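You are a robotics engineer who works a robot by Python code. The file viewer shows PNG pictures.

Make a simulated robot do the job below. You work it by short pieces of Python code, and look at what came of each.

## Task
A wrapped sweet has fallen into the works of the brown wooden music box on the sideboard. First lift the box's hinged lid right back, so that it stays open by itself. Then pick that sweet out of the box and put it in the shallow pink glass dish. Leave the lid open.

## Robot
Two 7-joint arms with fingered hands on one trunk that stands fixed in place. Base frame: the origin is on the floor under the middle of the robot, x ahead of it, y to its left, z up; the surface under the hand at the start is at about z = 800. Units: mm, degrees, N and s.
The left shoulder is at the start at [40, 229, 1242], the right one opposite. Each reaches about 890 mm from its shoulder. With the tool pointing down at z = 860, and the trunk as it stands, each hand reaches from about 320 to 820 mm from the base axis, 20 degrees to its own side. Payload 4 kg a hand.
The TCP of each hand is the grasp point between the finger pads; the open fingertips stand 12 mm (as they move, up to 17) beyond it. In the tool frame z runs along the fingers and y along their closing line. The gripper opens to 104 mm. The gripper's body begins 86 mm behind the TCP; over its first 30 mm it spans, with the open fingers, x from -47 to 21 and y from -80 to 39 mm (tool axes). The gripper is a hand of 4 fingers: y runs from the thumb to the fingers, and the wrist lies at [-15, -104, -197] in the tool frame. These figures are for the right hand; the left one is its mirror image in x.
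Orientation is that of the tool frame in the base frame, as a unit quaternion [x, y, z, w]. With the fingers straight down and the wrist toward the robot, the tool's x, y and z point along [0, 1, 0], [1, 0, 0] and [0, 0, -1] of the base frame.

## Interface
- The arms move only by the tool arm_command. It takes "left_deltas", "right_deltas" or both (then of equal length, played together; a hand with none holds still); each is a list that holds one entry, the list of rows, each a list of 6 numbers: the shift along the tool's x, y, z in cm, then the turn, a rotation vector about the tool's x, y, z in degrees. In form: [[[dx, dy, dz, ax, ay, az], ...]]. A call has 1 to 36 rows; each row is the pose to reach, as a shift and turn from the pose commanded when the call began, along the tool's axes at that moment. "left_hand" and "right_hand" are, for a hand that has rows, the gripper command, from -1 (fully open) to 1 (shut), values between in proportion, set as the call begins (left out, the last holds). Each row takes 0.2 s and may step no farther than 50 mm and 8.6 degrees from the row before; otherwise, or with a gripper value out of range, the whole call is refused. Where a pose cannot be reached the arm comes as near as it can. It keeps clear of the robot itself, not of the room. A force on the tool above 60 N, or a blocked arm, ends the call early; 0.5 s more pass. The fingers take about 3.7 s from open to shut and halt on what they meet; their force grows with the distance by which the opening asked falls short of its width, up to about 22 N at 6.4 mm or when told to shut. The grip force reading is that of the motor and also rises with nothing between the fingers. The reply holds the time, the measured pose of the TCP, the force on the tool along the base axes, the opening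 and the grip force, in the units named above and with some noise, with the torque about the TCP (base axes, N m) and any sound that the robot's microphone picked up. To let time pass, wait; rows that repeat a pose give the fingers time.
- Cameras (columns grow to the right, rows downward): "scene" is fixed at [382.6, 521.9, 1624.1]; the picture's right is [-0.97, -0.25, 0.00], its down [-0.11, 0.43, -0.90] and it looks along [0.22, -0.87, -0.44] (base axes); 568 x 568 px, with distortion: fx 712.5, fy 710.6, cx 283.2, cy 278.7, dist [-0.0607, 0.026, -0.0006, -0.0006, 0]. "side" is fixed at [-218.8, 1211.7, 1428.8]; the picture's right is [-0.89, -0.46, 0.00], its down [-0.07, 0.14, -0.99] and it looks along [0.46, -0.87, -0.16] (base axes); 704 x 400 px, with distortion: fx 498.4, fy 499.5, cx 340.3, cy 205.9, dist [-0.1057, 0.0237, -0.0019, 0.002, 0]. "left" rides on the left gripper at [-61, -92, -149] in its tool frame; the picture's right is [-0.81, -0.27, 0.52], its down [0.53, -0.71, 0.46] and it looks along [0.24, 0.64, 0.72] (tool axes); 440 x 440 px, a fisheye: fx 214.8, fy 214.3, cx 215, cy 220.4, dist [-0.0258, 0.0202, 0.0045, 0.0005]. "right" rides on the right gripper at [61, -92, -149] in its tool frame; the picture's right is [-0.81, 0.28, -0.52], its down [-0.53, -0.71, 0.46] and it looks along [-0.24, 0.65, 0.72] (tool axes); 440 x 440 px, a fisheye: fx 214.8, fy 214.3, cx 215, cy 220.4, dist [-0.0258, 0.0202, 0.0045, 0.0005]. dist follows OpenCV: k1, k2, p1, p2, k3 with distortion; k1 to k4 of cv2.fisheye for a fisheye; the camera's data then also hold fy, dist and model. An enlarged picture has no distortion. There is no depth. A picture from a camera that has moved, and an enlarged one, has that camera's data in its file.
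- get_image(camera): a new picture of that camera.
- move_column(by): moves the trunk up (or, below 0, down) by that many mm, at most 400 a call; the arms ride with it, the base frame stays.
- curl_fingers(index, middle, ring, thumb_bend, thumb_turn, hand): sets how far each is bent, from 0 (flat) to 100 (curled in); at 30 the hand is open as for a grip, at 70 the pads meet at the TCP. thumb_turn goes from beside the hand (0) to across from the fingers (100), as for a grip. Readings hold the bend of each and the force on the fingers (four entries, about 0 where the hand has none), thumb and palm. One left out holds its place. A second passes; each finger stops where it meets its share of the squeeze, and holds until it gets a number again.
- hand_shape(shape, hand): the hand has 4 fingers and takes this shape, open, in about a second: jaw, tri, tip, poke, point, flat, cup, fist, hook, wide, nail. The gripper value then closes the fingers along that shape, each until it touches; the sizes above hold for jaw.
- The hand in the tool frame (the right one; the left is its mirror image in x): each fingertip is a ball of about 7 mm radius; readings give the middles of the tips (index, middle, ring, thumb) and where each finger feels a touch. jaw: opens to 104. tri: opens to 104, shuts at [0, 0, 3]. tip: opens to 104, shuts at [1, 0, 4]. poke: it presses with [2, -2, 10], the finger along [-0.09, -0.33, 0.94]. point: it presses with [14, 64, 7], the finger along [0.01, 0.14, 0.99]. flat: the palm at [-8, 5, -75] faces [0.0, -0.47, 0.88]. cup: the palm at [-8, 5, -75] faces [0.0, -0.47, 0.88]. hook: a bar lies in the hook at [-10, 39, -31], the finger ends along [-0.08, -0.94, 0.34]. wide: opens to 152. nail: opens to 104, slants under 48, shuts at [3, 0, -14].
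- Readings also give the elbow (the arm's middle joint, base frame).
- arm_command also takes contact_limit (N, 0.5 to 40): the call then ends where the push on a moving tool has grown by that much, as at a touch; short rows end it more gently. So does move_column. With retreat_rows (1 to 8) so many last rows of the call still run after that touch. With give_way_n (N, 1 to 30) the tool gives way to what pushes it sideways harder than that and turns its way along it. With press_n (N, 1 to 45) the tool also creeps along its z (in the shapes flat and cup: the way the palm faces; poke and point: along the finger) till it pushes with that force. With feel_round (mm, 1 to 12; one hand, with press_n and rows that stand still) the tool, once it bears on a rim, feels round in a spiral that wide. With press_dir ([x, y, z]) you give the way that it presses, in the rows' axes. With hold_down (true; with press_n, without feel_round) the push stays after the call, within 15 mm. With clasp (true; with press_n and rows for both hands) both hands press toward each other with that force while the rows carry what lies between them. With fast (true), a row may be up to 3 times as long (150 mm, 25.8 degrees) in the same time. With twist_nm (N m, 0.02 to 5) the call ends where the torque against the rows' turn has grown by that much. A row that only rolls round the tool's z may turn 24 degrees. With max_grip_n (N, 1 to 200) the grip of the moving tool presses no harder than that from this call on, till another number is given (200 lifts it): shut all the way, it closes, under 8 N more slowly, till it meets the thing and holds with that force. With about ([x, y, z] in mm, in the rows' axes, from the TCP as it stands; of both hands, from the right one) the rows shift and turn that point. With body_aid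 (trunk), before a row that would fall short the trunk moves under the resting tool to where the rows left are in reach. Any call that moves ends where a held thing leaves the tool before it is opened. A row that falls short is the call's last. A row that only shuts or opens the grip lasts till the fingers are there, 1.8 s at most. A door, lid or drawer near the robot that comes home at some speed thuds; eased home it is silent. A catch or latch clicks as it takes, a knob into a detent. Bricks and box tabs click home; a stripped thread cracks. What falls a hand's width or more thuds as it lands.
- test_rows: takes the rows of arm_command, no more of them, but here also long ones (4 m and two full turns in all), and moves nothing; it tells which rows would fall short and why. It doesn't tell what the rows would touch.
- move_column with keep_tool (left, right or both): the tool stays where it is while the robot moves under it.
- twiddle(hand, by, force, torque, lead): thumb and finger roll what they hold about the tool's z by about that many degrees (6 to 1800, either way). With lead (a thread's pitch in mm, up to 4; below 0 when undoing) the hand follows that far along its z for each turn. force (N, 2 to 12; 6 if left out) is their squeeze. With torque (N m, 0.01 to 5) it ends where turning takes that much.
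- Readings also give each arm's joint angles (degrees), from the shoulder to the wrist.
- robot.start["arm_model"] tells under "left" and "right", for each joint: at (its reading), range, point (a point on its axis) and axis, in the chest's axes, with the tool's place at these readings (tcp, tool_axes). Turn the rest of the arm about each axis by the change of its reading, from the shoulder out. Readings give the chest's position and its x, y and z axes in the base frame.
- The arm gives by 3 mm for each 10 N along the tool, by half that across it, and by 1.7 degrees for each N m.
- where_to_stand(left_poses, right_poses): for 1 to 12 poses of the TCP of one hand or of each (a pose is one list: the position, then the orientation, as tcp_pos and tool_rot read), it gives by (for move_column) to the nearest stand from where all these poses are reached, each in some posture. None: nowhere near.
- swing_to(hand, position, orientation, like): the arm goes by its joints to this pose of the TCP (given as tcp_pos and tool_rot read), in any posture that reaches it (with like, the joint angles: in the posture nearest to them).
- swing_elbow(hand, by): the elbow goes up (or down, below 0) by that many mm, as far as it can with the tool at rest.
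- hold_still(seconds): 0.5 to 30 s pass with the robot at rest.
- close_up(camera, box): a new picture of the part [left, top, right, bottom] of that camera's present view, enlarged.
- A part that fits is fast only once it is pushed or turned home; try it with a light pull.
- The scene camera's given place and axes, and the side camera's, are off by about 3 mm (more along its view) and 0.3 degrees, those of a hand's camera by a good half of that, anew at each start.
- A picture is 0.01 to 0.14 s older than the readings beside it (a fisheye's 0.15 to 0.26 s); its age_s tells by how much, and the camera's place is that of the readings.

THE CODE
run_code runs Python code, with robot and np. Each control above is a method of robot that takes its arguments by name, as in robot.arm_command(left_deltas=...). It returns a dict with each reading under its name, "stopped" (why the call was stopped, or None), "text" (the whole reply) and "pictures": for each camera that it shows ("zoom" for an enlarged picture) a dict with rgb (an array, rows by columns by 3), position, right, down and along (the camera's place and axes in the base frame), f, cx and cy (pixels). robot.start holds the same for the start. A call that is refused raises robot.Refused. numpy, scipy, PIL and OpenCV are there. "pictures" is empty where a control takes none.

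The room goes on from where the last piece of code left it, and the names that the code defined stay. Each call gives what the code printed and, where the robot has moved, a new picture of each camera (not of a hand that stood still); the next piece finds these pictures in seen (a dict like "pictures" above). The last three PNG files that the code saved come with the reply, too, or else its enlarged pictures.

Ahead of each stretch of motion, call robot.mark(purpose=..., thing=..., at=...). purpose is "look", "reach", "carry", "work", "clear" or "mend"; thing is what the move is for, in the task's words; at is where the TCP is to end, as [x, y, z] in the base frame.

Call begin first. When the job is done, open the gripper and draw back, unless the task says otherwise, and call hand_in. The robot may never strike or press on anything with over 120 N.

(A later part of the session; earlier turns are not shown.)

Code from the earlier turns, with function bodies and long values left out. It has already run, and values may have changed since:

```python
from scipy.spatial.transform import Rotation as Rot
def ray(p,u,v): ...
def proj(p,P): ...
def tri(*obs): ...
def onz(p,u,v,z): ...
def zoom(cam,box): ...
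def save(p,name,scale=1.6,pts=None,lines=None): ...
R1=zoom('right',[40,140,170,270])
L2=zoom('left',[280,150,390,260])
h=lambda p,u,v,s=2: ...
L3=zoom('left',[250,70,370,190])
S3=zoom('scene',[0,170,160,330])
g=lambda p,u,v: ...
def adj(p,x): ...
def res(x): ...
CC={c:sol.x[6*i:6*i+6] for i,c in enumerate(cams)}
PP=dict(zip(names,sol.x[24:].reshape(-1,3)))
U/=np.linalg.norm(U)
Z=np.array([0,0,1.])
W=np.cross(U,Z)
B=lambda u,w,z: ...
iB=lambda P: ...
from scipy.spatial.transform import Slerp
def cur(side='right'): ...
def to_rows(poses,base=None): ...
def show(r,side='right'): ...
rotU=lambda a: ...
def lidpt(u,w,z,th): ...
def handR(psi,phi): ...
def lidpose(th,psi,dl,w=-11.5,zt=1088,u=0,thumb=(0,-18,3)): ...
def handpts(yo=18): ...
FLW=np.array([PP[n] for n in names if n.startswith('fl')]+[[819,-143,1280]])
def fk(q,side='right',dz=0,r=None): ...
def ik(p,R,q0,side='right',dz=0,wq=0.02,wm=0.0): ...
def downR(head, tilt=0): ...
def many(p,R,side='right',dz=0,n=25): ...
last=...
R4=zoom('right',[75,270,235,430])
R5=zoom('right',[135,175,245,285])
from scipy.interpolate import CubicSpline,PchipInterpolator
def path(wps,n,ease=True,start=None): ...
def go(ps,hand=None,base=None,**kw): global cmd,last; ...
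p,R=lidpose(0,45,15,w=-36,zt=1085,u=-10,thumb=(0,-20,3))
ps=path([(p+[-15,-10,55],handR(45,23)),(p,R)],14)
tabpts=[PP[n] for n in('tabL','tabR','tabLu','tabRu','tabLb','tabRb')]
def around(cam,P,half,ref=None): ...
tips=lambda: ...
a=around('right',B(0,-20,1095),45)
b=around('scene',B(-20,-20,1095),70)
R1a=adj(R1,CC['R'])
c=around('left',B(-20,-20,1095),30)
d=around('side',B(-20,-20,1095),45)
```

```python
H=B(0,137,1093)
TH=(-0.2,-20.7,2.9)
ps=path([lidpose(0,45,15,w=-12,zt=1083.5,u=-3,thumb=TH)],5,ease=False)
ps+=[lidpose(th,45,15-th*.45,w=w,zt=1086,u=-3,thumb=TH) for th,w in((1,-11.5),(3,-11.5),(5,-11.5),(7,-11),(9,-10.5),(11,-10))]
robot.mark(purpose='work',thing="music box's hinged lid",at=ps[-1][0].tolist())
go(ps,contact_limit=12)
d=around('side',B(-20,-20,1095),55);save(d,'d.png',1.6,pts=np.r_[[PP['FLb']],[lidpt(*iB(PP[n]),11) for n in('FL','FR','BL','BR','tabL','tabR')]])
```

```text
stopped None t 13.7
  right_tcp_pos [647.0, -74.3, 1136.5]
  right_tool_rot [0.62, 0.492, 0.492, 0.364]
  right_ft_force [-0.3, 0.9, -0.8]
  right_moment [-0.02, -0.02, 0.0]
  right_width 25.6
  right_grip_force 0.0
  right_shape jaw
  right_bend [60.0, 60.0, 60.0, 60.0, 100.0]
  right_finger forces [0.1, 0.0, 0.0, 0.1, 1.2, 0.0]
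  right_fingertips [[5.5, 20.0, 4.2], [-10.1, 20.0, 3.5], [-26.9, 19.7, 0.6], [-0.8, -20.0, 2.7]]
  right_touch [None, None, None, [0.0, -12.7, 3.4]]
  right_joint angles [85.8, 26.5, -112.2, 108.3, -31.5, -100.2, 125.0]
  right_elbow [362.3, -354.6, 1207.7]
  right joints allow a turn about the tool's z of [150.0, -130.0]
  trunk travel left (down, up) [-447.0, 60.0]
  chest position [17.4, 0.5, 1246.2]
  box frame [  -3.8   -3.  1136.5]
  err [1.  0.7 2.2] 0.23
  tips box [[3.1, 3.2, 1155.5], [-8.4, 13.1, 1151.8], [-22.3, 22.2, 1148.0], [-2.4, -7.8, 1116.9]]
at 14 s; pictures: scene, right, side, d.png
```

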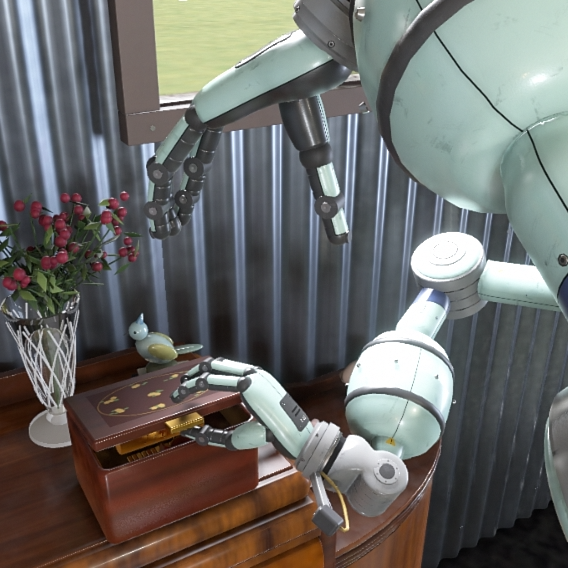

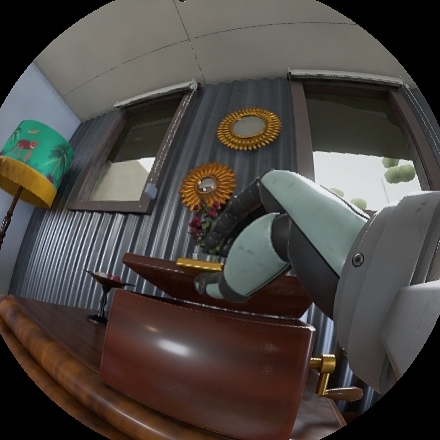

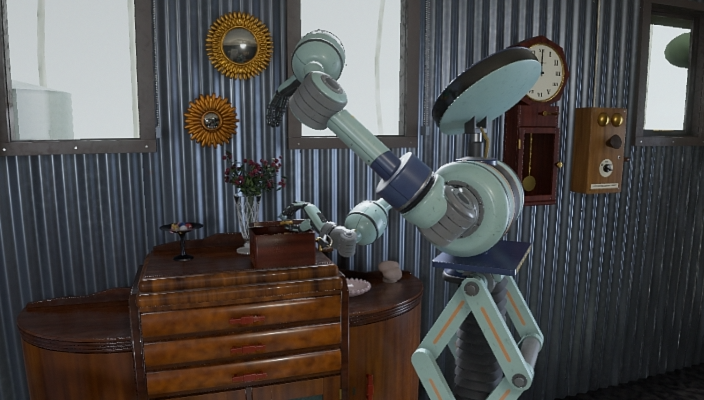

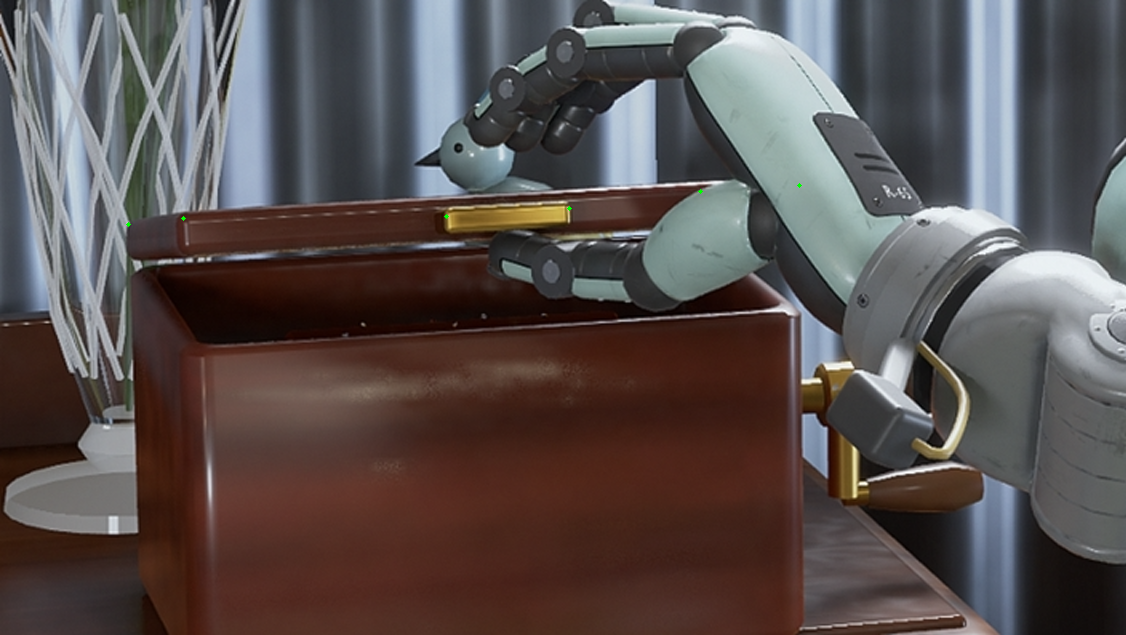

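```python
def arc(th,thumb=TH):
    return lidpose(th,np.interp(th,[11,90],[45,50]),np.interp(th,[11,85,110],[10,-18,-24]),w=np.interp(th,[11,60],[-10,-5]),zt=1086,u=np.interp(th,[11,85],[-2.5,-5]),thumb=thumb)
t=np.arange(1,17)/16;t=0.4*t+0.6*(3*t**2-2*t**3)
ps=[arc(12+(85-12)*x) for x in t]
robot.mark(purpose='work',thing="music box's hinged lid",at=ps[-1][0].tolist())
go(ps)
lidp=lambda th:[lidpt(*(iB(PP[n])-[0,0,1]),th) for n in('FL','FR','BL','BR','tabL','tabR')]
d=around('side',B(0,100,1150),85);save(d,'d.png',1.6,pts=np.r_[[PP['FLb']],lidp(85)])
b=around('scene',B(0,70,1130),140);save(b,'b.png',1.5,pts=np.r_[[PP['FLb']],lidp(85)])
a=around('right',cur()[0],45);save(a,'a.png',2,pts=np.r_[lidp(85),tips()])
```

```text
stopped None t 17.3
  right_tcp_pos [743.9, -176.3, 1241.5]
  right_tool_rot [0.79, 0.418, 0.448, 0.009]
  right_ft_force [0.3, 0.1, 0.4]
  right_moment [0.01, 0.02, 0.01]
  right_width 27.1
  right_grip_force 0.1
  right_shape jaw
  right_bend [60.0, 60.0, 60.0, 59.0, 100.0]
  right_finger forces [0.1, 0.0, 0.0, 0.1, 0.2, 0.0]
  right_fingertips [[5.5, 20.0, 4.2], [-10.1, 20.0, 3.5], [-26.9, 19.7, 0.6], [0.6, -20.6, 2.6]]
  right_joint angles [96.9, 41.6, -87.7, 97.8, 23.8, -65.3, 123.1]
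  right_elbow [316.7, -436.0, 1274.3]
  right joints allow a turn about the tool's z of [110.0, -360.0]
  trunk travel left (down, up) [-447.0, 60.0]
  chest position [17.5, -0.4, 1244.2]
  box frame [  -7.1  137.6 1241.5]
  err [ 1.2 -1.2 -2.3] 0.24
  tips box [[-0.3, 155.5, 1250.6], [-10.9, 159.9, 1240.1], [-24.0, 163.9, 1230.0], [-4.8, 119.1, 1232.4]]
at 17 s; pictures: scene, right, side, d.png, b.png, a.png
```

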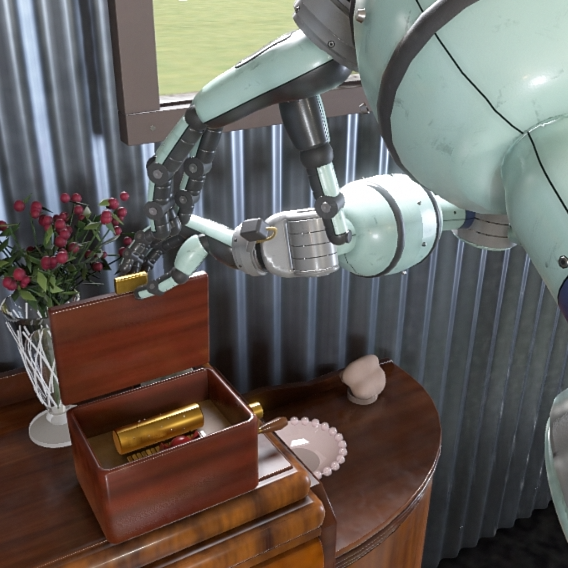

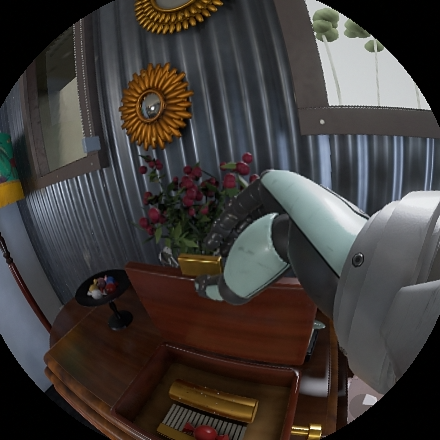

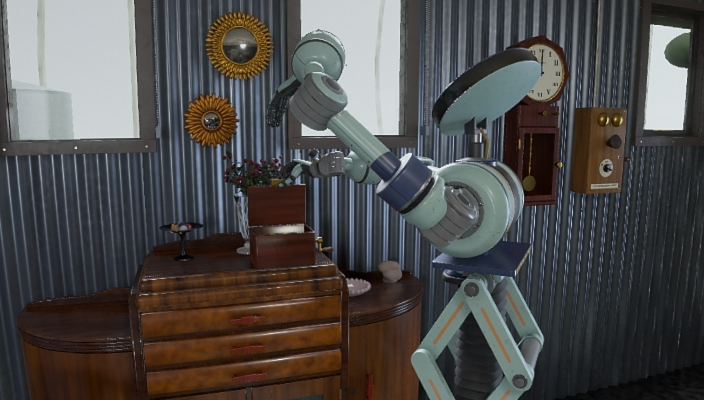

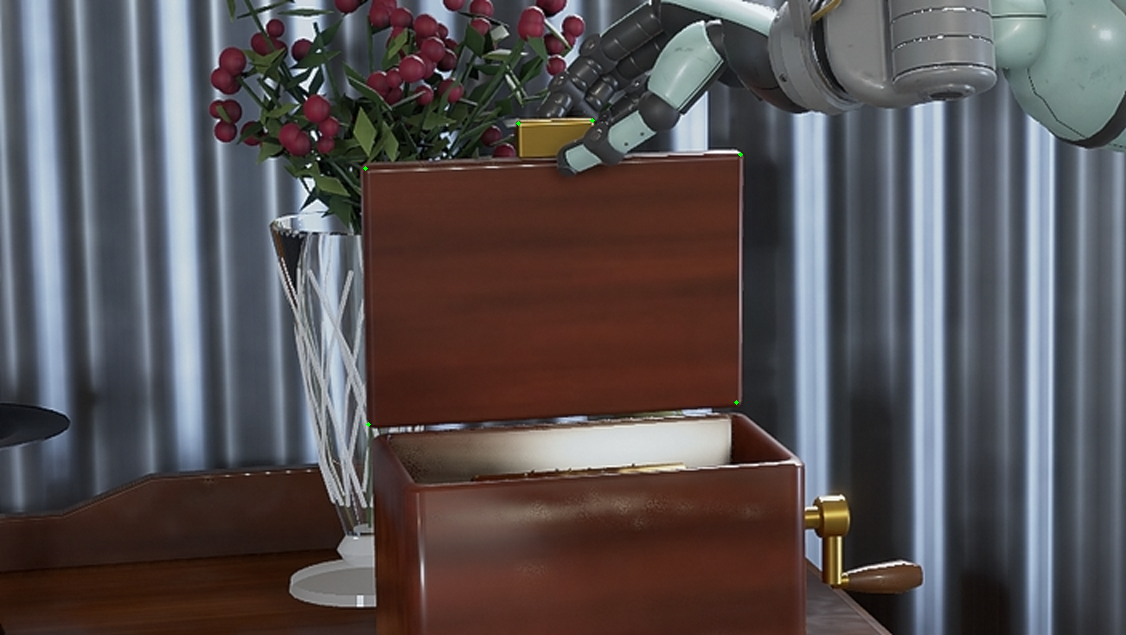

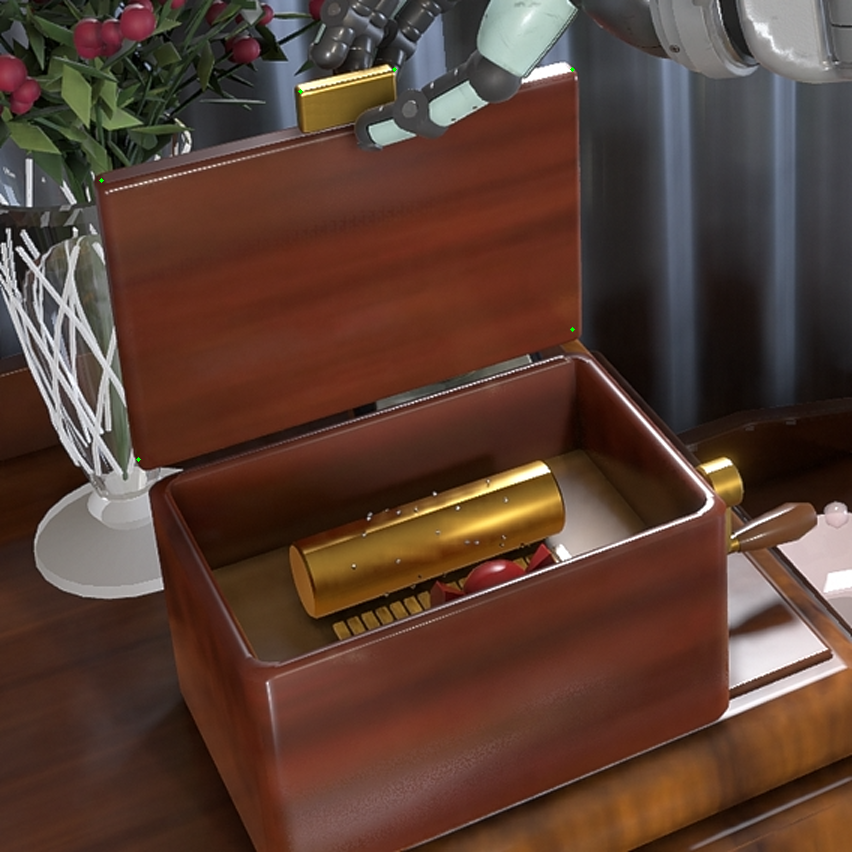

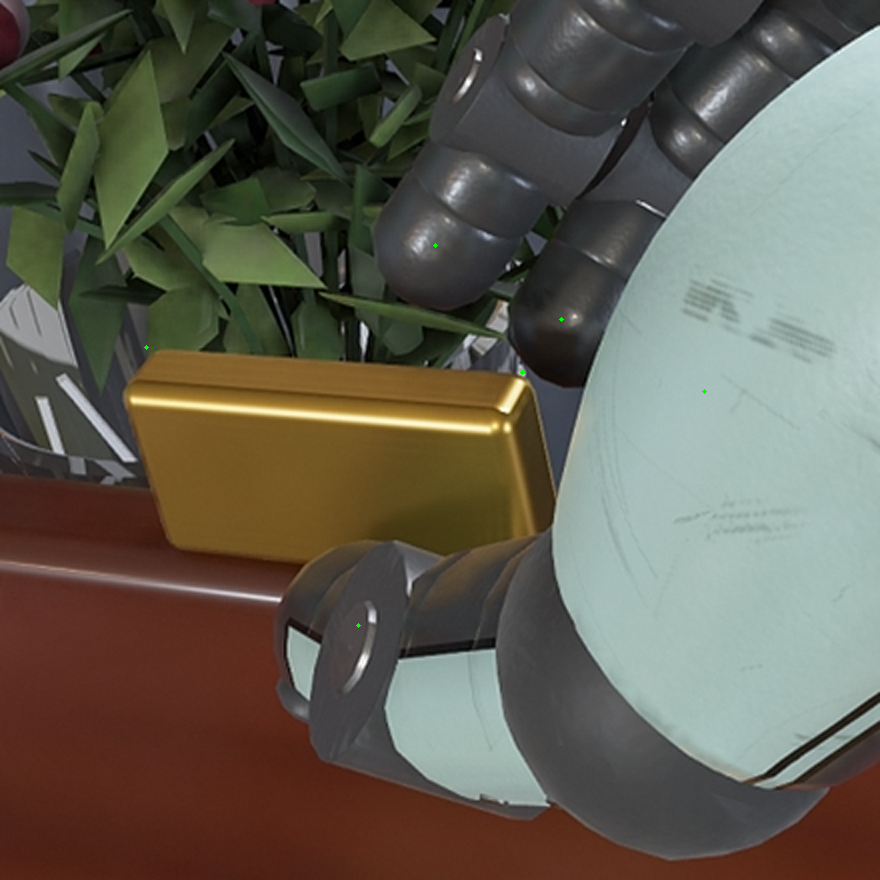

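```python
SW0=B(-15,45,1055)
RA=around('right',SW0,55);SA=around('scene',SW0,48);LA=around('left',SW0,30)
ps=[arc(th) for th in np.linspace(85,97,9)[1:]]
robot.mark(purpose='work',thing="music box's hinged lid",at=ps[-1][0].tolist())
go(ps,contact_limit=3)
save(RA,'ra.png',2)
b=around('scene',B(0,120,1170),110);save(b,'b.png',1.5,pts=np.r_[lidp(95),lidp(100),lidp(105),lidp(110)])
a=around('right',cur()[0],45);save(a,'a.png',2,pts=np.r_[lidp(95),lidp(100),lidp(105),lidp(110),tips()])
```

```text
stopped None t 19.3
  right_tcp_pos [765.1, -196.7, 1243.3]
  right_tool_rot [0.811, 0.391, 0.432, -0.058]
  right_ft_force [-0.1, -0.3, -0.1]
  right_moment [0.0, -0.02, 0.01]
  right_width 27.0
  right_grip_force 0.0
  right_shape jaw
  right_bend [60.0, 60.0, 60.0, 60.0, 100.0]
  right_finger forces [0.0, 0.0, 0.0, 0.0, 0.0, 0.0]
  right_fingertips [[5.5, 20.0, 4.2], [-10.1, 20.0, 3.5], [-26.9, 19.7, 0.6], [-0.2, -21.6, 2.9]]
  right_joint angles [97.6, 41.6, -86.1, 90.1, 35.0, -59.8, 119.2]
  right_elbow [314.2, -435.6, 1279.7]
  right joints allow a turn about the tool's z of [100.0, -140.0]
  trunk travel left (down, up) [-447.0, 60.0]
  chest position [17.3, -0.3, 1245.6]
  box frame [  -6.5  167.  1243.3]
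  err [0.5 0.4 1.6] 0.32
  tips box [[0.2, 186.1, 1249.7], [-10.3, 188.9, 1238.5], [-23.3, 191.3, 1227.7], [-4.4, 146.6, 1236.1]]
at 19 s; pictures: scene, right, side, ra.png, b.png, a.png
```

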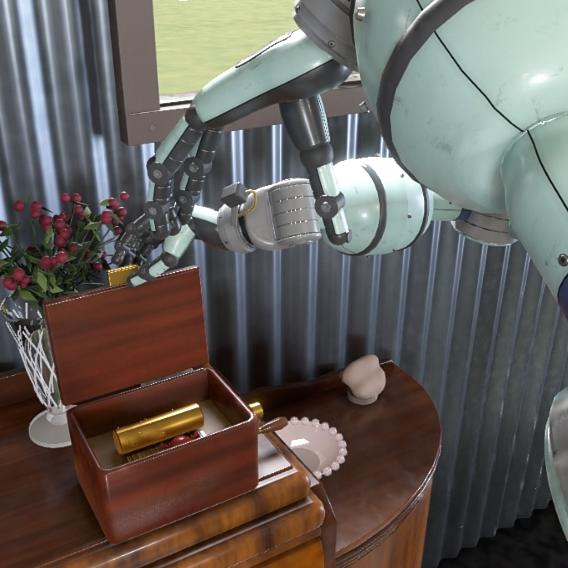

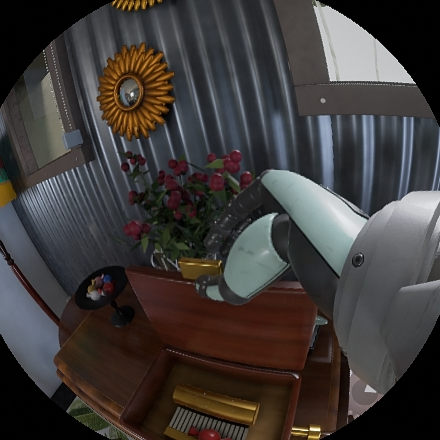

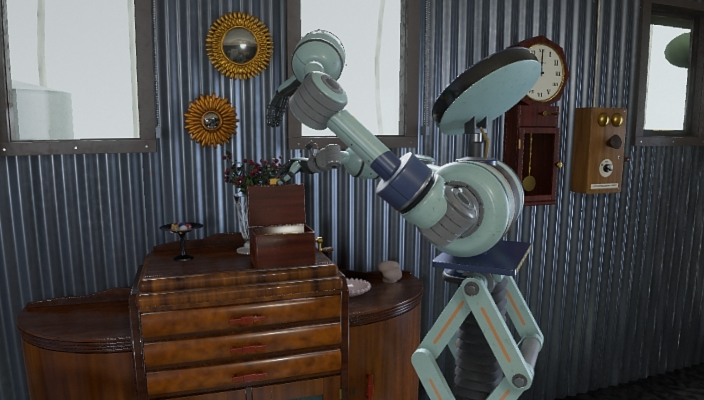

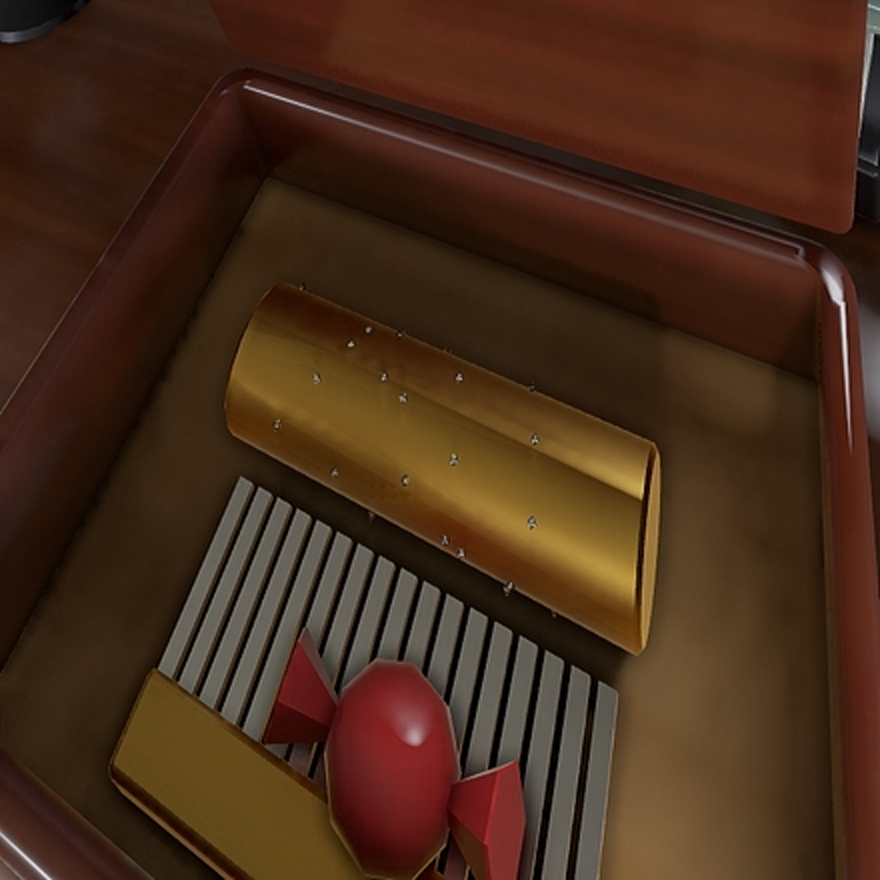

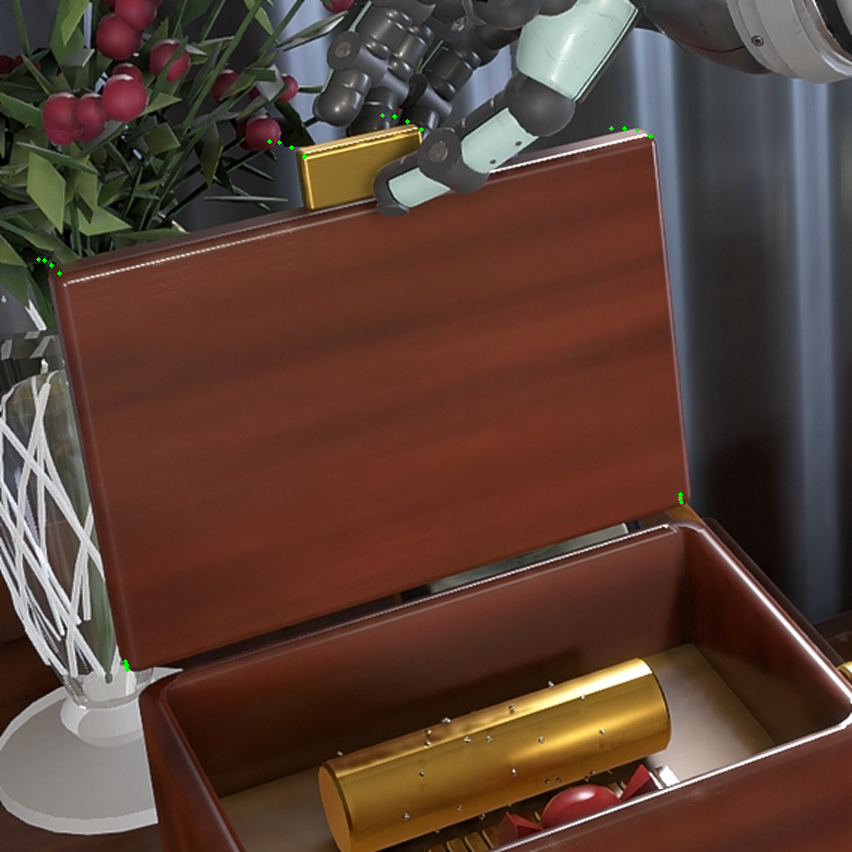

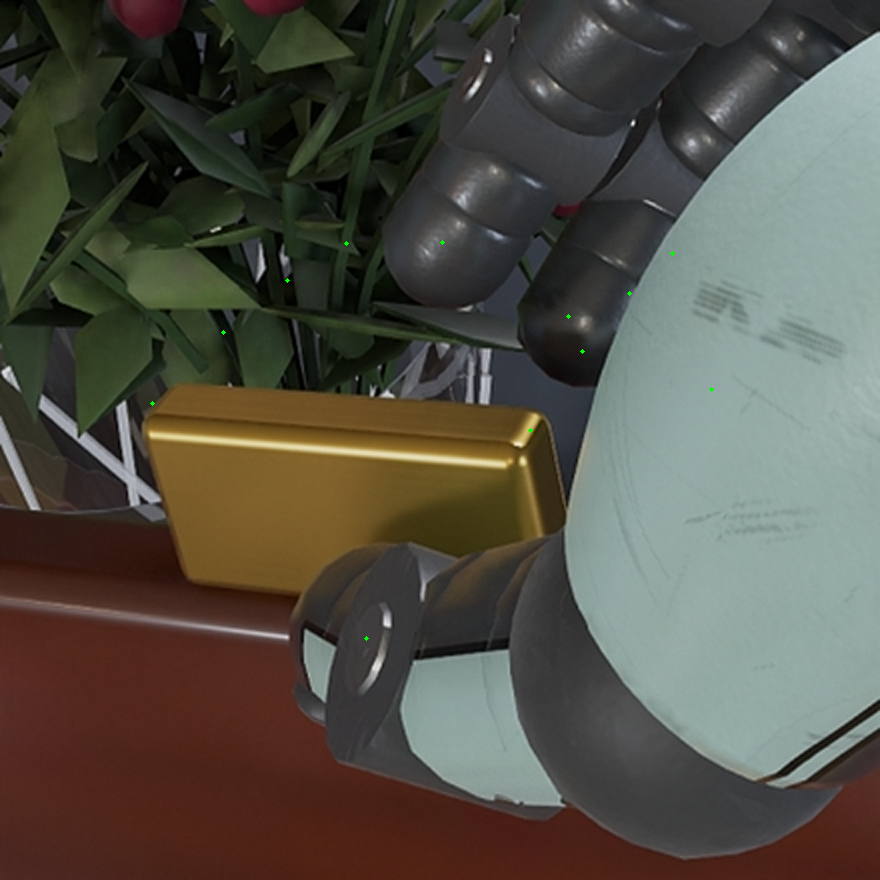

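```python
S3a=adj(S3,CC['S']);L3a=adj(L3,CC['L'])
extra=[]
for o in ([h(R5,594,325),g(S3a,618,344),h(L3a,438,431)],[h(R5,655,318),g(S3a,660,293),h(L3a,478,392)],[h(R5,632,303),g(S3a,613,277)],[h(R5,655,408),g(S3a,641,346),h(L3a,493,405)],[h(R5,650,238),g(S3a,651,224),h(L3a,497,338)]):
    X,e=tri(*o);print(iB(X),e);extra.append(X)
FL2=np.r_[FLW,extra]
def clr(p,R,yo=20):
    P=p+R.apply(handpts(yo));D=np.linalg.norm(P[:,None]-FL2[None],axis=2);i,j=np.unravel_index(D.argmin(),D.shape)
    return D.min().round(0),iB(FL2[j]),iB(P[i])
print('now',clr(*cur()))
for th in(102,105,110):
  for dl,w,u,psi in((-24,-5,-5,50),(-35,3,-12,50),(-35,5,-30,50),(-45,5,-30,45),(-35,8,-55,45)):
    print(th,dl,w,u,psi,clr(*lidpose(th,psi,dl,w=w,zt=1086,u=u,thumb=TH)))
save(LA,'la.png',2);save(SA,'sa.png',1.5)
RB=zoom('right',[165,380,255,440]);save(RB,'rb.png',2)
```

```text
[ -10.2  215.2 1273.4] [0.1, 0.1, 0.1]
[ -24.6  225.9 1279.7] [0.6, 0.6, 1.1]
[ -15.9  232.8 1283.3] [0.2, 0.2]
[ -25.5  250.7 1255.1] [1.3, 1.7, 0.5]
[ -24.8  222.7 1301.1] [4.9, 2.2, 6.1]
now (np.float64(18.0), array([ -10.2,  215.2, 1273.4]), array([ -19.3,  199.2, 1273.4]))
102 -24 -5 -5 50 (np.float64(11.0), array([ -10.2,  215.2, 1273.4]), array([ -19.8,  212.7, 1268.6]))
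102 -35 3 -12 50 (np.float64(19.0), array([ -10.2,  215.2, 1273.4]), array([ -22.6,  202.8, 1265.7]))
102 -35 5 -30 50 (np.float64(33.0), array([ -24.6,  225.9, 1279.7]), array([ -40.6,  202.4, 1263.7]))
102 -45 5 -30 45 (np.float64(33.0), array([ -10.2,  215.2, 1273.4]), array([ -35.1,  194.8, 1266.8]))
102 -35 8 -55 45 (np.float64(49.0), array([ -24.6,  225.9, 1279.7]), array([ -60.1,  201.1, 1256.7]))
105 -24 -5 -5 50 (np.float64(8.0), array([ -24.6,  225.9, 1279.7]), array([ -28.1,  225. , 1273. ]))
105 -35 3 -12 50 (np.float64(16.0), array([ -24.6,  225.9, 1279.7]), array([ -35.1,  214. , 1275.5]))
105 -35 5 -30 50 (np.float64(29.0), array([ -24.6,  225.9, 1279.7]), array([ -44.8,  212. , 1264.6]))
105 -45 5 -30 45 (np.float64(29.0), array([ -24.6,  225.9, 1279.7]), array([ -38.9,  203.6, 1268.4]))
105 -35 8 -55 45 (np.float64(47.0), array([ -24.6,  225.9, 1279.7]), array([ -60.1,  209.6, 1253.1]))
110 -24 -5 -5 50 (np.float64(13.0), array([ -25.5,  250.7, 1255.1]), array([ -24. ,  238.4, 1260.5]))
110 -35 3 -12 50 (np.float64(16.0), array([ -24.6,  225.9, 1279.7]), array([ -35.1,  229.7, 1268.1]))
110 -35 5 -30 50 (np.float64(29.0), array([ -25.5,  250.7, 1255.1]), array([ -36.5,  224.4, 1248.5]))
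110 -45 5 -30 45 (np.float64(23.0), array([ -24.6,  225.9, 1279.7]), array([ -42.7,  218.8, 1266.8]))
110 -35 8 -55 45 (np.float64(45.0), array([ -25.5,  250.7, 1255.1]), array([ -60.1,  223.2, 1246.2]))
at 19 s; pictures: la.png, sa.png, rb.png
```

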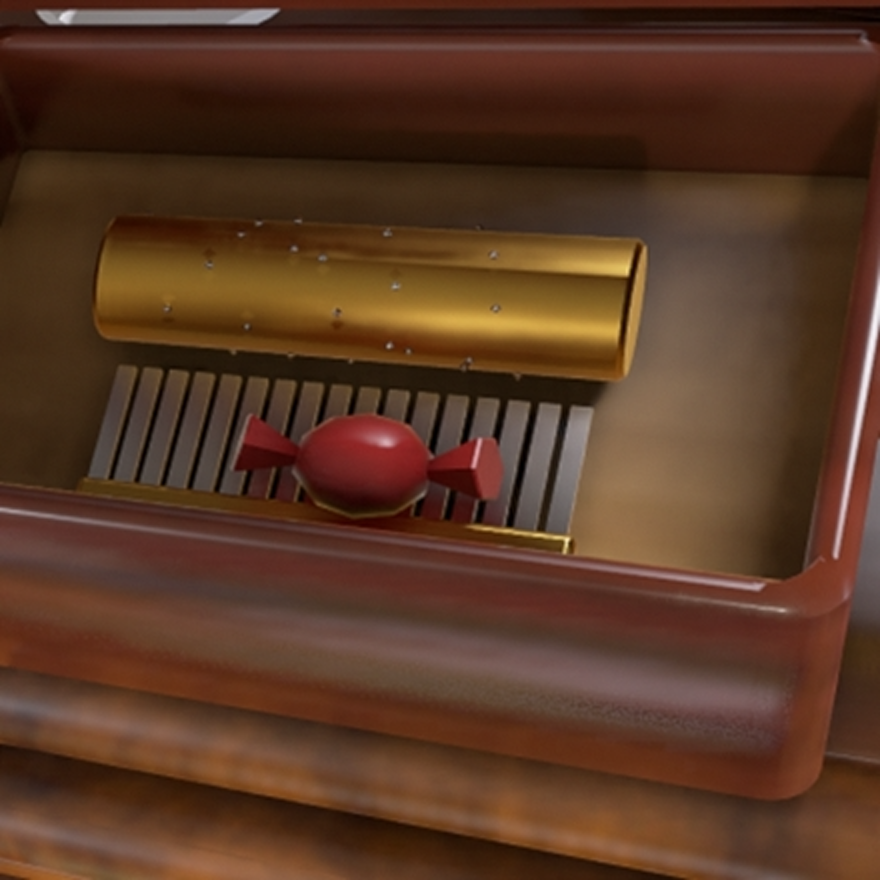

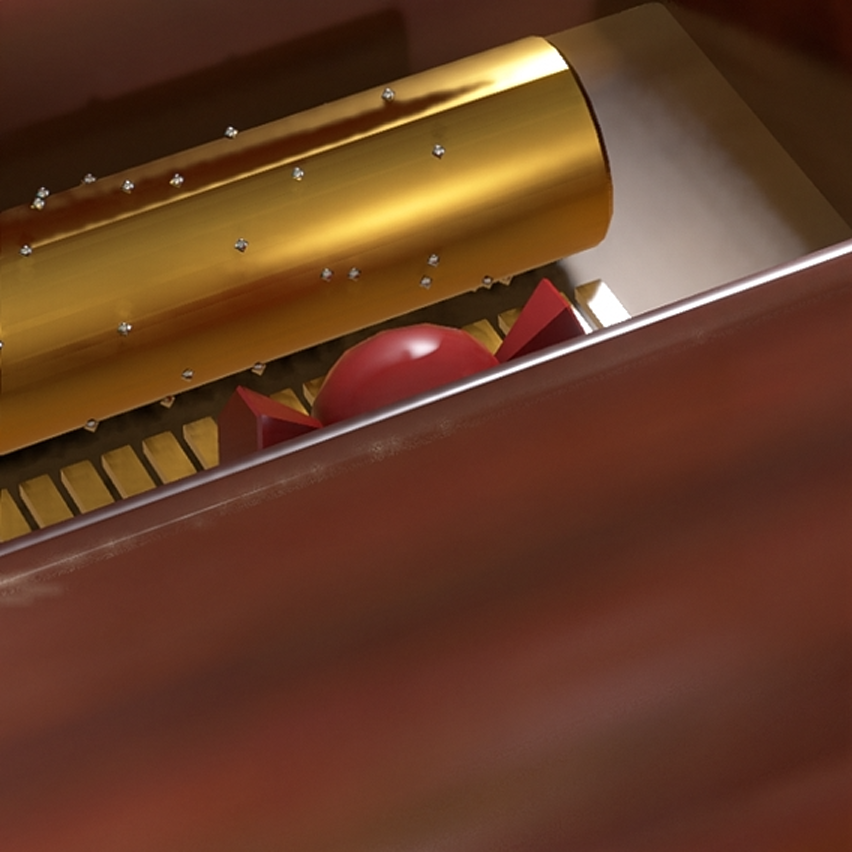

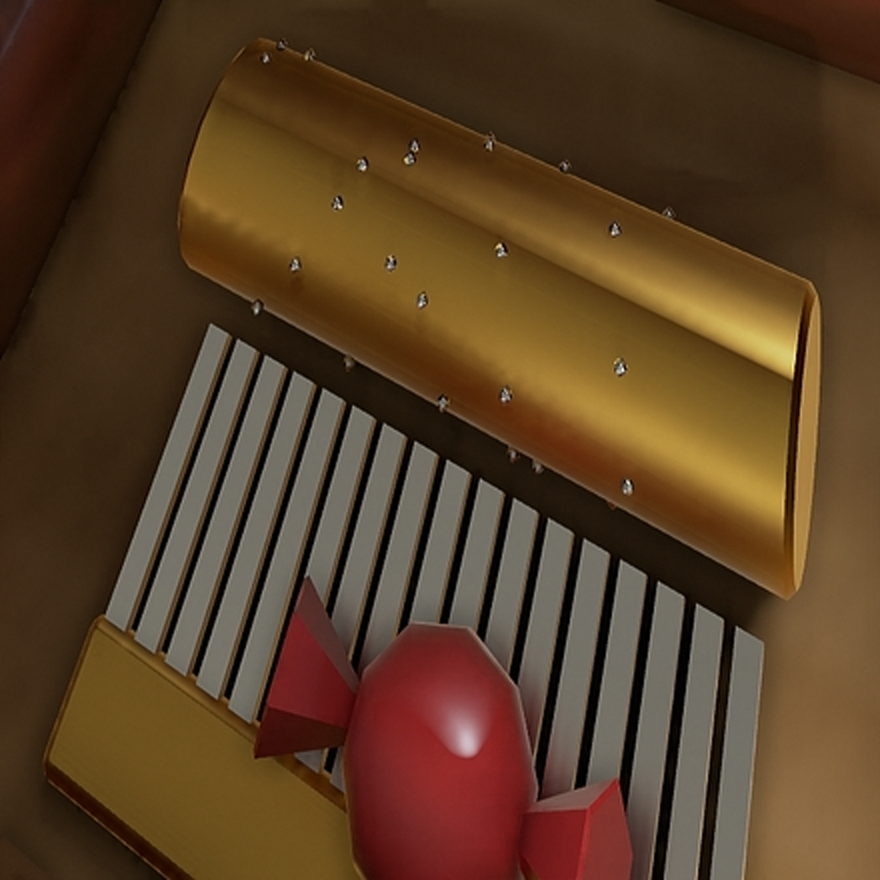

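```python
def arc2(th):
    s=np.clip((th-97)/9,0,1);s=1-(1-s)**1.5
    return lidpose(th,50-2*s,-21-9*s,w=-6+12*s,zt=1086-s,u=-4.5-30*s,thumb=TH)
ps=[arc2(th) for th in np.linspace(97,110,17)[1:]]
robot.mark(purpose='work',thing="music box's hinged lid",at=ps[-1][0].tolist())
go(ps,contact_limit=2)
print(last['text'][-300:])
b=around('scene',B(0,120,1170),110);save(b,'b.png',1.5,pts=np.r_[lidp(95),lidp(100),lidp(105),lidp(110),lidp(115)])
a=around('right',cur()[0],60);save(a,'a.png',2,pts=np.r_[lidp(95),lidp(100),lidp(105),lidp(110),lidp(115),tips()])
```

```text
stopped stopped in row 15 (right hand): the force on the tool changed by as much as was asked; the commanded pose now lies on the row's line, as far along as the tool got t 22.8
  right_tcp_pos [756.1, -232.4, 1227.7]
  right_tool_rot [0.824, 0.386, 0.409, -0.068]
  right_ft_force [-1.2, 0.8, 1.1]
  right_moment [0.03, -0.01, 0.0]
  right_width 25.5
  right_grip_force 0.0
  right_shape jaw
  right_bend [60.0, 60.0, 60.0, 61.0, 100.0]
  right_finger forces [0.1, 0.1, 0.1, 0.0, 1.5, 0.0]
  right_fingertips [[5.5, 20.0, 4.2], [-10.1, 20.0, 3.5], [-26.9, 19.7, 0.6], [1.8, -21.7, 3.7]]
  right_touch [None, None, None, [-1.1, -16.1, 6.5]]
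  right_joint angles [96.7, 45.8, -85.3, 91.0, 38.9, -59.0, 115.2]
  right_elbow [301.0, -459.4, 1274.5]
  right joints allow a turn about the tool's z of [100.0, -130.0]
  trunk travel left (down, up) [-446.0, 61.0]
  chest position [17.1, -0.1, 1245.6]
  box frame [ -38.1  186.  1227.7]
  err [-7.   4.8  3.2] 1.76
  tips box [[-31.2, 205.3, 1233.0], [-42.2, 207.6, 1222.1], [-55.6, 209.4, 1211.8], [-34.1, 165.0, 1222.2]]
: [-446.0, 61.0]
chest position: [17.1, -0.1, 1245.6]
chest axes: [[0.9999, 0.0, -0.0134], [0.0, 1.0, -0.0002], [0.0134, 0.0002, 0.9999]]
stopped in row 15 (right hand): the force on the tool changed by as much as was asked; the commanded pose now lies on the row's line, as far along as the tool got
at 23 s; pictures: scene, right, side, b.png, a.png
```

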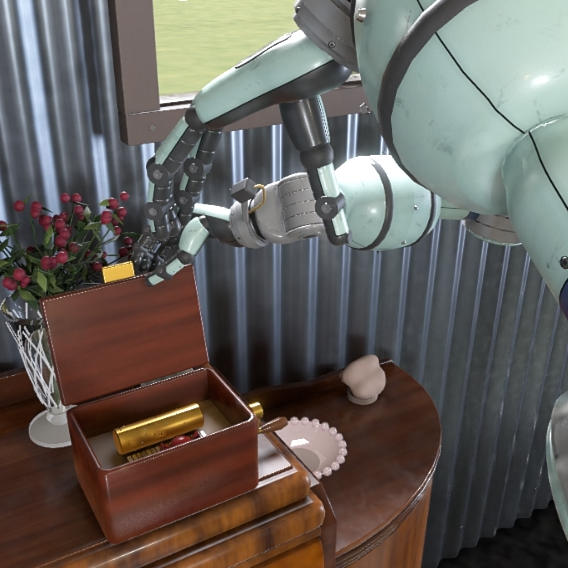

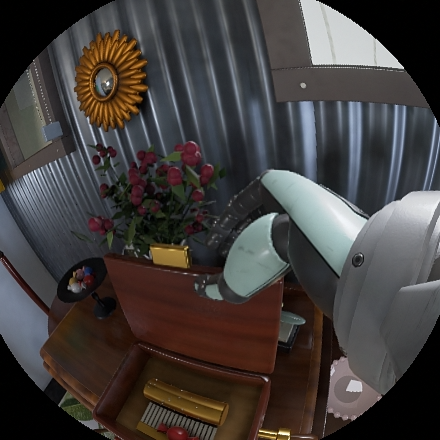

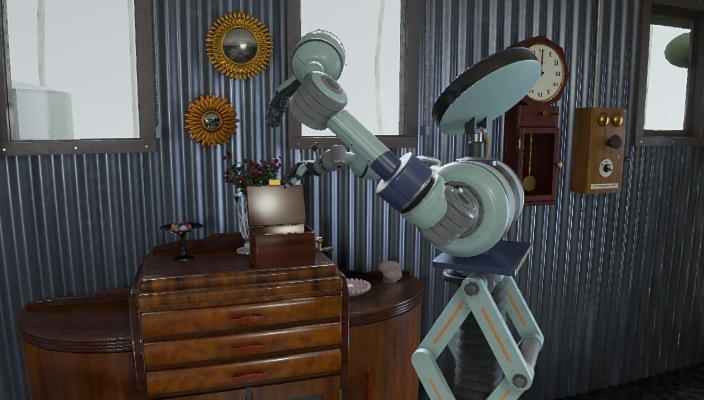

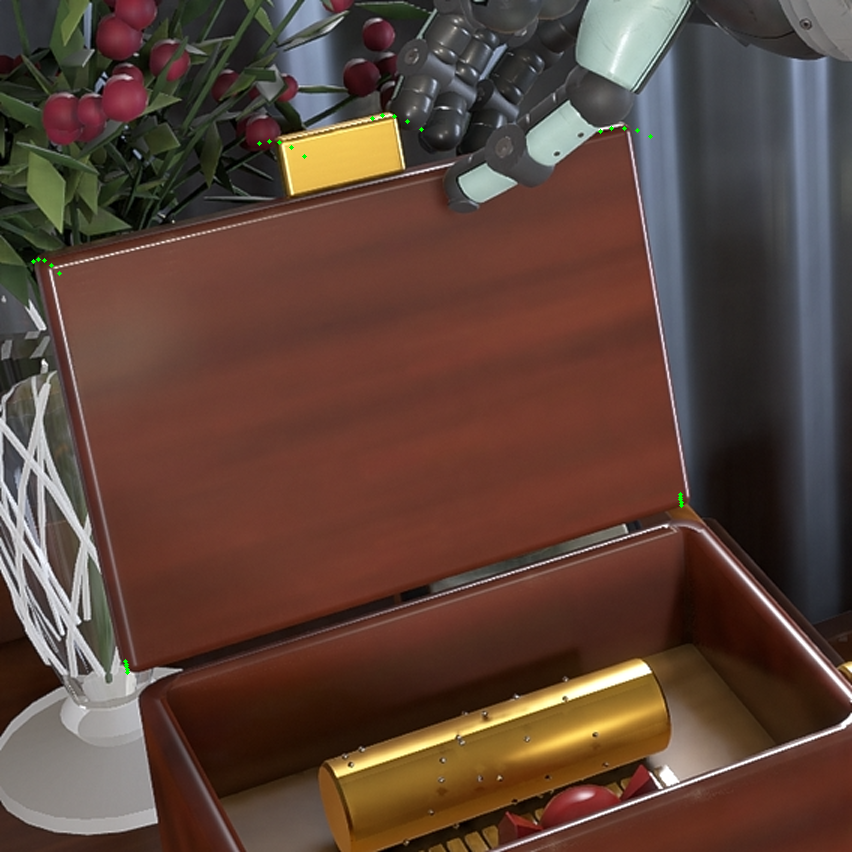

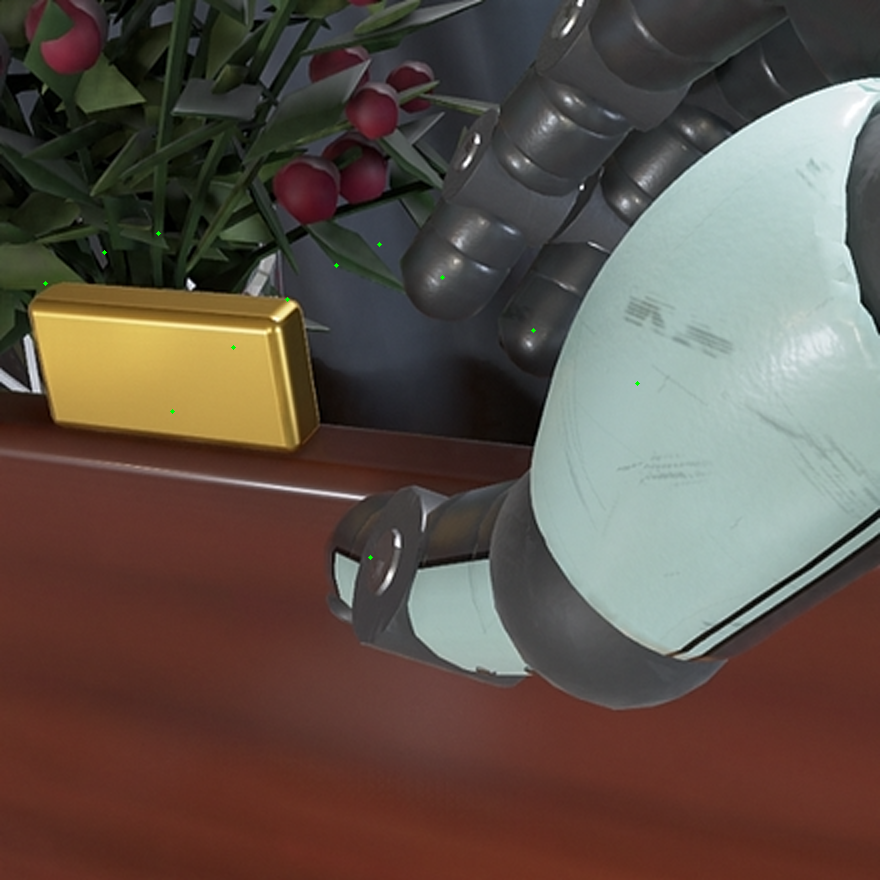

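```python
print([l for l in last['text'].split('\n') if not l.startswith(('left','right'))])
for n,o in dict(
 neckL=[h(RA,333,722),h(LA,296,454),g(SA,318,430),h(RB,353,705)],
 neckR=[h(RA,453,797),h(LA,430,468),g(SA,498,362),h(RB,528,822)],
 body=[h(RA,391,765),h(LA,362,465),g(SA,407,392),h(RB,440,775)],
 wingLtop=[h(RA,304,628),h(LA,251,415),g(SA,240,386),h(RB,309,575)],
 wingLfront=[h(RA,263,743),h(LA,234,470),h(RB,255,758)],
 wingRtop=[h(RA,518,761),h(LA,496,439),g(SA,546,278),h(RB,617,779)],
 combBL=[h(RA,241,477),h(LA,119,365),h(RB,211,324)],
 combBR=[h(RA,618,689),h(LA,593,407),h(RB,764,641),g(SA,604,281)],
 barBL=[h(RA,154,668),h(LA,81,478),h(RB,98,616)],
 barFL=[h(RA,109,770),h(RB,44,768)],
 floorBL=[h(RA,267,178),h(LA,20,150)],
 floorBR=[h(RA,822,383),g(SA,662,2)],
 cylL=[h(RA,255,355),h(LA,108,277),h(RB,222,150),g(b,342,812)],
 cylR=[h(RA,648,545),h(LA,633,309),h(RB,803,440),g(SA,572,143)],
 rimBL=[h(RA,243,84),g(b,163,688)],
 rimBR=[h(RA,822,262),g(b,683,527)],
).items():
    X,e=tri(*o);PP[n]=X;print(n,iB(X),e)
print('front inner',iB(onz(*h(LA,20,487),1092)),iB(onz(*h(LA,760,578),1092)),iB(onz(*g(SA,20,533),1092)),iB(onz(*g(SA,830,246),1092)))
X=PP['body'];dist=(X-LA['position'])@LA['along'];print('body px->mm',dist/LA['f']/2*np.array([134,104]), 'cos',ray(*h(LA,362,465))[1]@LA['along'])
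def ang(p,a,b,X):
    o,d1=ray(*h(p,*a));_,d2=ray(*h(p,*b));return np.linalg.norm(X-o)*np.arccos(d1@d2)
print('body width',ang(LA,(366,413),(358,518),X),ang(RA,(392,659),(390,880),X),'len',ang(LA,(294,455),(431,469),X))
print('cyl dia',ang(LA,(400,226),(385,361),(PP['cylL']+PP['cylR'])/2))
```

```text
['time: 22.8', 'trunk travel left (down, up): [-446.0, 61.0]', 'chest position: [17.1, -0.1, 1245.6]', 'chest axes: [[0.9999, 0.0, -0.0134], [0.0, 1.0, -0.0002], [0.0134, 0.0002, 0.9999]]', "stopped in row 15 (right hand): the force on the tool changed by as much as was asked; the commanded pose now lies on the row's line, as far along as the tool got"]
neckL [   3.9   32.5 1065.5] [1.8, 0.1, 1.3, 0.8]
neckR [ -23.    32.9 1065.8] [1.5, 0.4, 1.3, 0.7]
body [  -9.8   32.  1066.1] [1.8, 0.8, 2.2, 0.8]
wingLtop [  13.3   39.3 1071.7] [1.1, 1.3, 0.9, 1.6]
wingLfront [  14.7   24.4 1068.7] [1.0, 0.5, 0.6]
wingRtop [ -34.4   40.1 1070.4] [1.6, 1.0, 2.0, 0.7]
combBL [  50.    57.8 1051.9] [1.2, 0.7, 0.5]
combBR [ -49.5   58.3 1052.5] [1.3, 0.4, 0.3, 0.7]
barBL [  51.5   25.3 1051.5] [1.1, 0.6, 0.5]
barFL [  55.    11.1 1043.4] [0.4, 0.4]
floorBL [  93.4  128.  1039.2] [1.7, 1.7]
floorBR [ -91.5  127.5 1042.7] [1.6, 1.6]
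cylL [  55.    76.5 1063.6] [0.9, 0.6, 0.7, 0.3]
cylR [ -53.7   77.6 1063.1] [1.3, 0.9, 0.0, 0.8]
rimBL [  91.4  130.5 1088.5] [2.2, 2.2]
rimBR [ -91.1  131.  1090.3] [1.2, 1.2]
front inner [  53.2    2.7 1092. ] [ -85.     3.9 1092. ] [  55.6    3.5 1092. ] [ -59.2    3.7 1092. ]
body px->mm [30.7 23.8] cos 0.8590247734329566
body width 24.06914678447034 23.831500284481468 len 27.118589228238275
cyl dia 31.872235912188895
at 23 s; pictures: none, as the robot has not moved
```

```python
SW=B(-10,32.5,1065.5)
Rg=downR(np.degrees(np.arctan2(U[1],U[0])))
Rg=rotU(-6)*Rg   # lean the hand a little toward the front
print('tool z in box',Rg.apply([0,0,100])@np.array([U,W,Z]).T,'x',Rg.apply([100,0,0])@np.array([U,W,Z]).T)
p0,R0=cur();sl=Slerp([0,1],Rot.concatenate([R0,Rg]));print(np.degrees((R0.inv()*Rg).magnitude()))
ps=path([(B(-70,174,1260),sl(0.04)),(B(-62,120,1258),sl(0.35)),(B(-15,38,1185),Rg)],18)
for p,R in ps:print(iB(p),iB(p+R.apply(last['right_fingertips']))[2:].round(0).tolist(),clr(p,R)[0])
print(robot.test_rows(right_deltas=[to_rows(ps+[(SW+3*Z,Rg)])])['text'])
```

```text
tool z in box [ -0.   10.5 -99.5] x [ -0.  -99.5 -10.5]
97.3812180561687
[ -46.8  184.2 1237. ] [[-64.0, 208.0, 1221.0], [-43.0, 163.0, 1231.0]] 36.0
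[ -57.3  181.  1249. ] [[-75.0, 205.0, 1234.0], [-54.0, 160.0, 1243.0]] 40.0
[ -67.1  176.3 1258.8] [[-84.0, 201.0, 1244.0], [-64.0, 155.0, 1253.0]] 47.0
[ -72.9  169.5 1260. ] [[-89.0, 195.0, 1246.0], [-72.0, 148.0, 1253.0]] 54.0
[ -74.   158.4 1259.7] [[-88.0, 186.0, 1248.0], [-75.0, 138.0, 1252.0]] 59.0
[ -71.1  144.2 1259.3] [[-83.0, 174.0, 1249.0], [-74.0, 124.0, 1251.0]] 63.0
[ -65.8  129.3 1258.6] [[-75.0, 160.0, 1251.0], [-72.0, 110.0, 1250.0]] 69.0
[ -60.7  116.9 1257.7] [[-68.0, 149.0, 1252.0], [-69.0, 99.0, 1249.0]] 74.0
[ -56.   105.7 1254.9] [[-60.0, 139.0, 1251.0], [-67.0, 89.0, 1246.0]] 75.0
[ -51.2   94.7 1249.9] [[-52.0, 128.0, 1248.0], [-65.0, 80.0, 1241.0]] 80.0
[ -46.2   84.2 1243. ] [[-43.0, 117.0, 1242.0], [-62.0, 71.0, 1234.0]] 85.0
[ -41.1   74.3 1234.6] [[-35.0, 107.0, 1235.0], [-58.0, 63.0, 1226.0]] 94.0
[ -36.    65.4 1225.4] [[-26.0, 97.0, 1227.0], [-55.0, 56.0, 1218.0]] 102.0
[ -30.9   57.5 1215.8] [[-19.0, 88.0, 1217.0], [-51.0, 50.0, 1209.0]] 103.0
[ -26.1   50.8 1206.4] [[-11.0, 81.0, 1208.0], [-47.0, 46.0, 1201.0]] 106.0
[ -21.7   45.3 1197.8] [[-5.0, 74.0, 1200.0], [-43.0, 42.0, 1193.0]] 111.0
[ -17.9   41.  1190.5] [[1.0, 69.0, 1193.0], [-39.0, 39.0, 1186.0]] 116.0
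[ -15.   38. 1185.] [[5.0, 65.0, 1187.0], [-37.0, 37.0, 1181.0]] 119.0
every row is in reach
right fingertips at the last pose, as now bent (base frame): [[678.0, -85.0, 1064.0], [690.0, -97.0, 1066.0], [701.0, -108.0, 1072.0], [652.0, -118.0, 1066.0]]
at 23 s; pictures: scene, side
```

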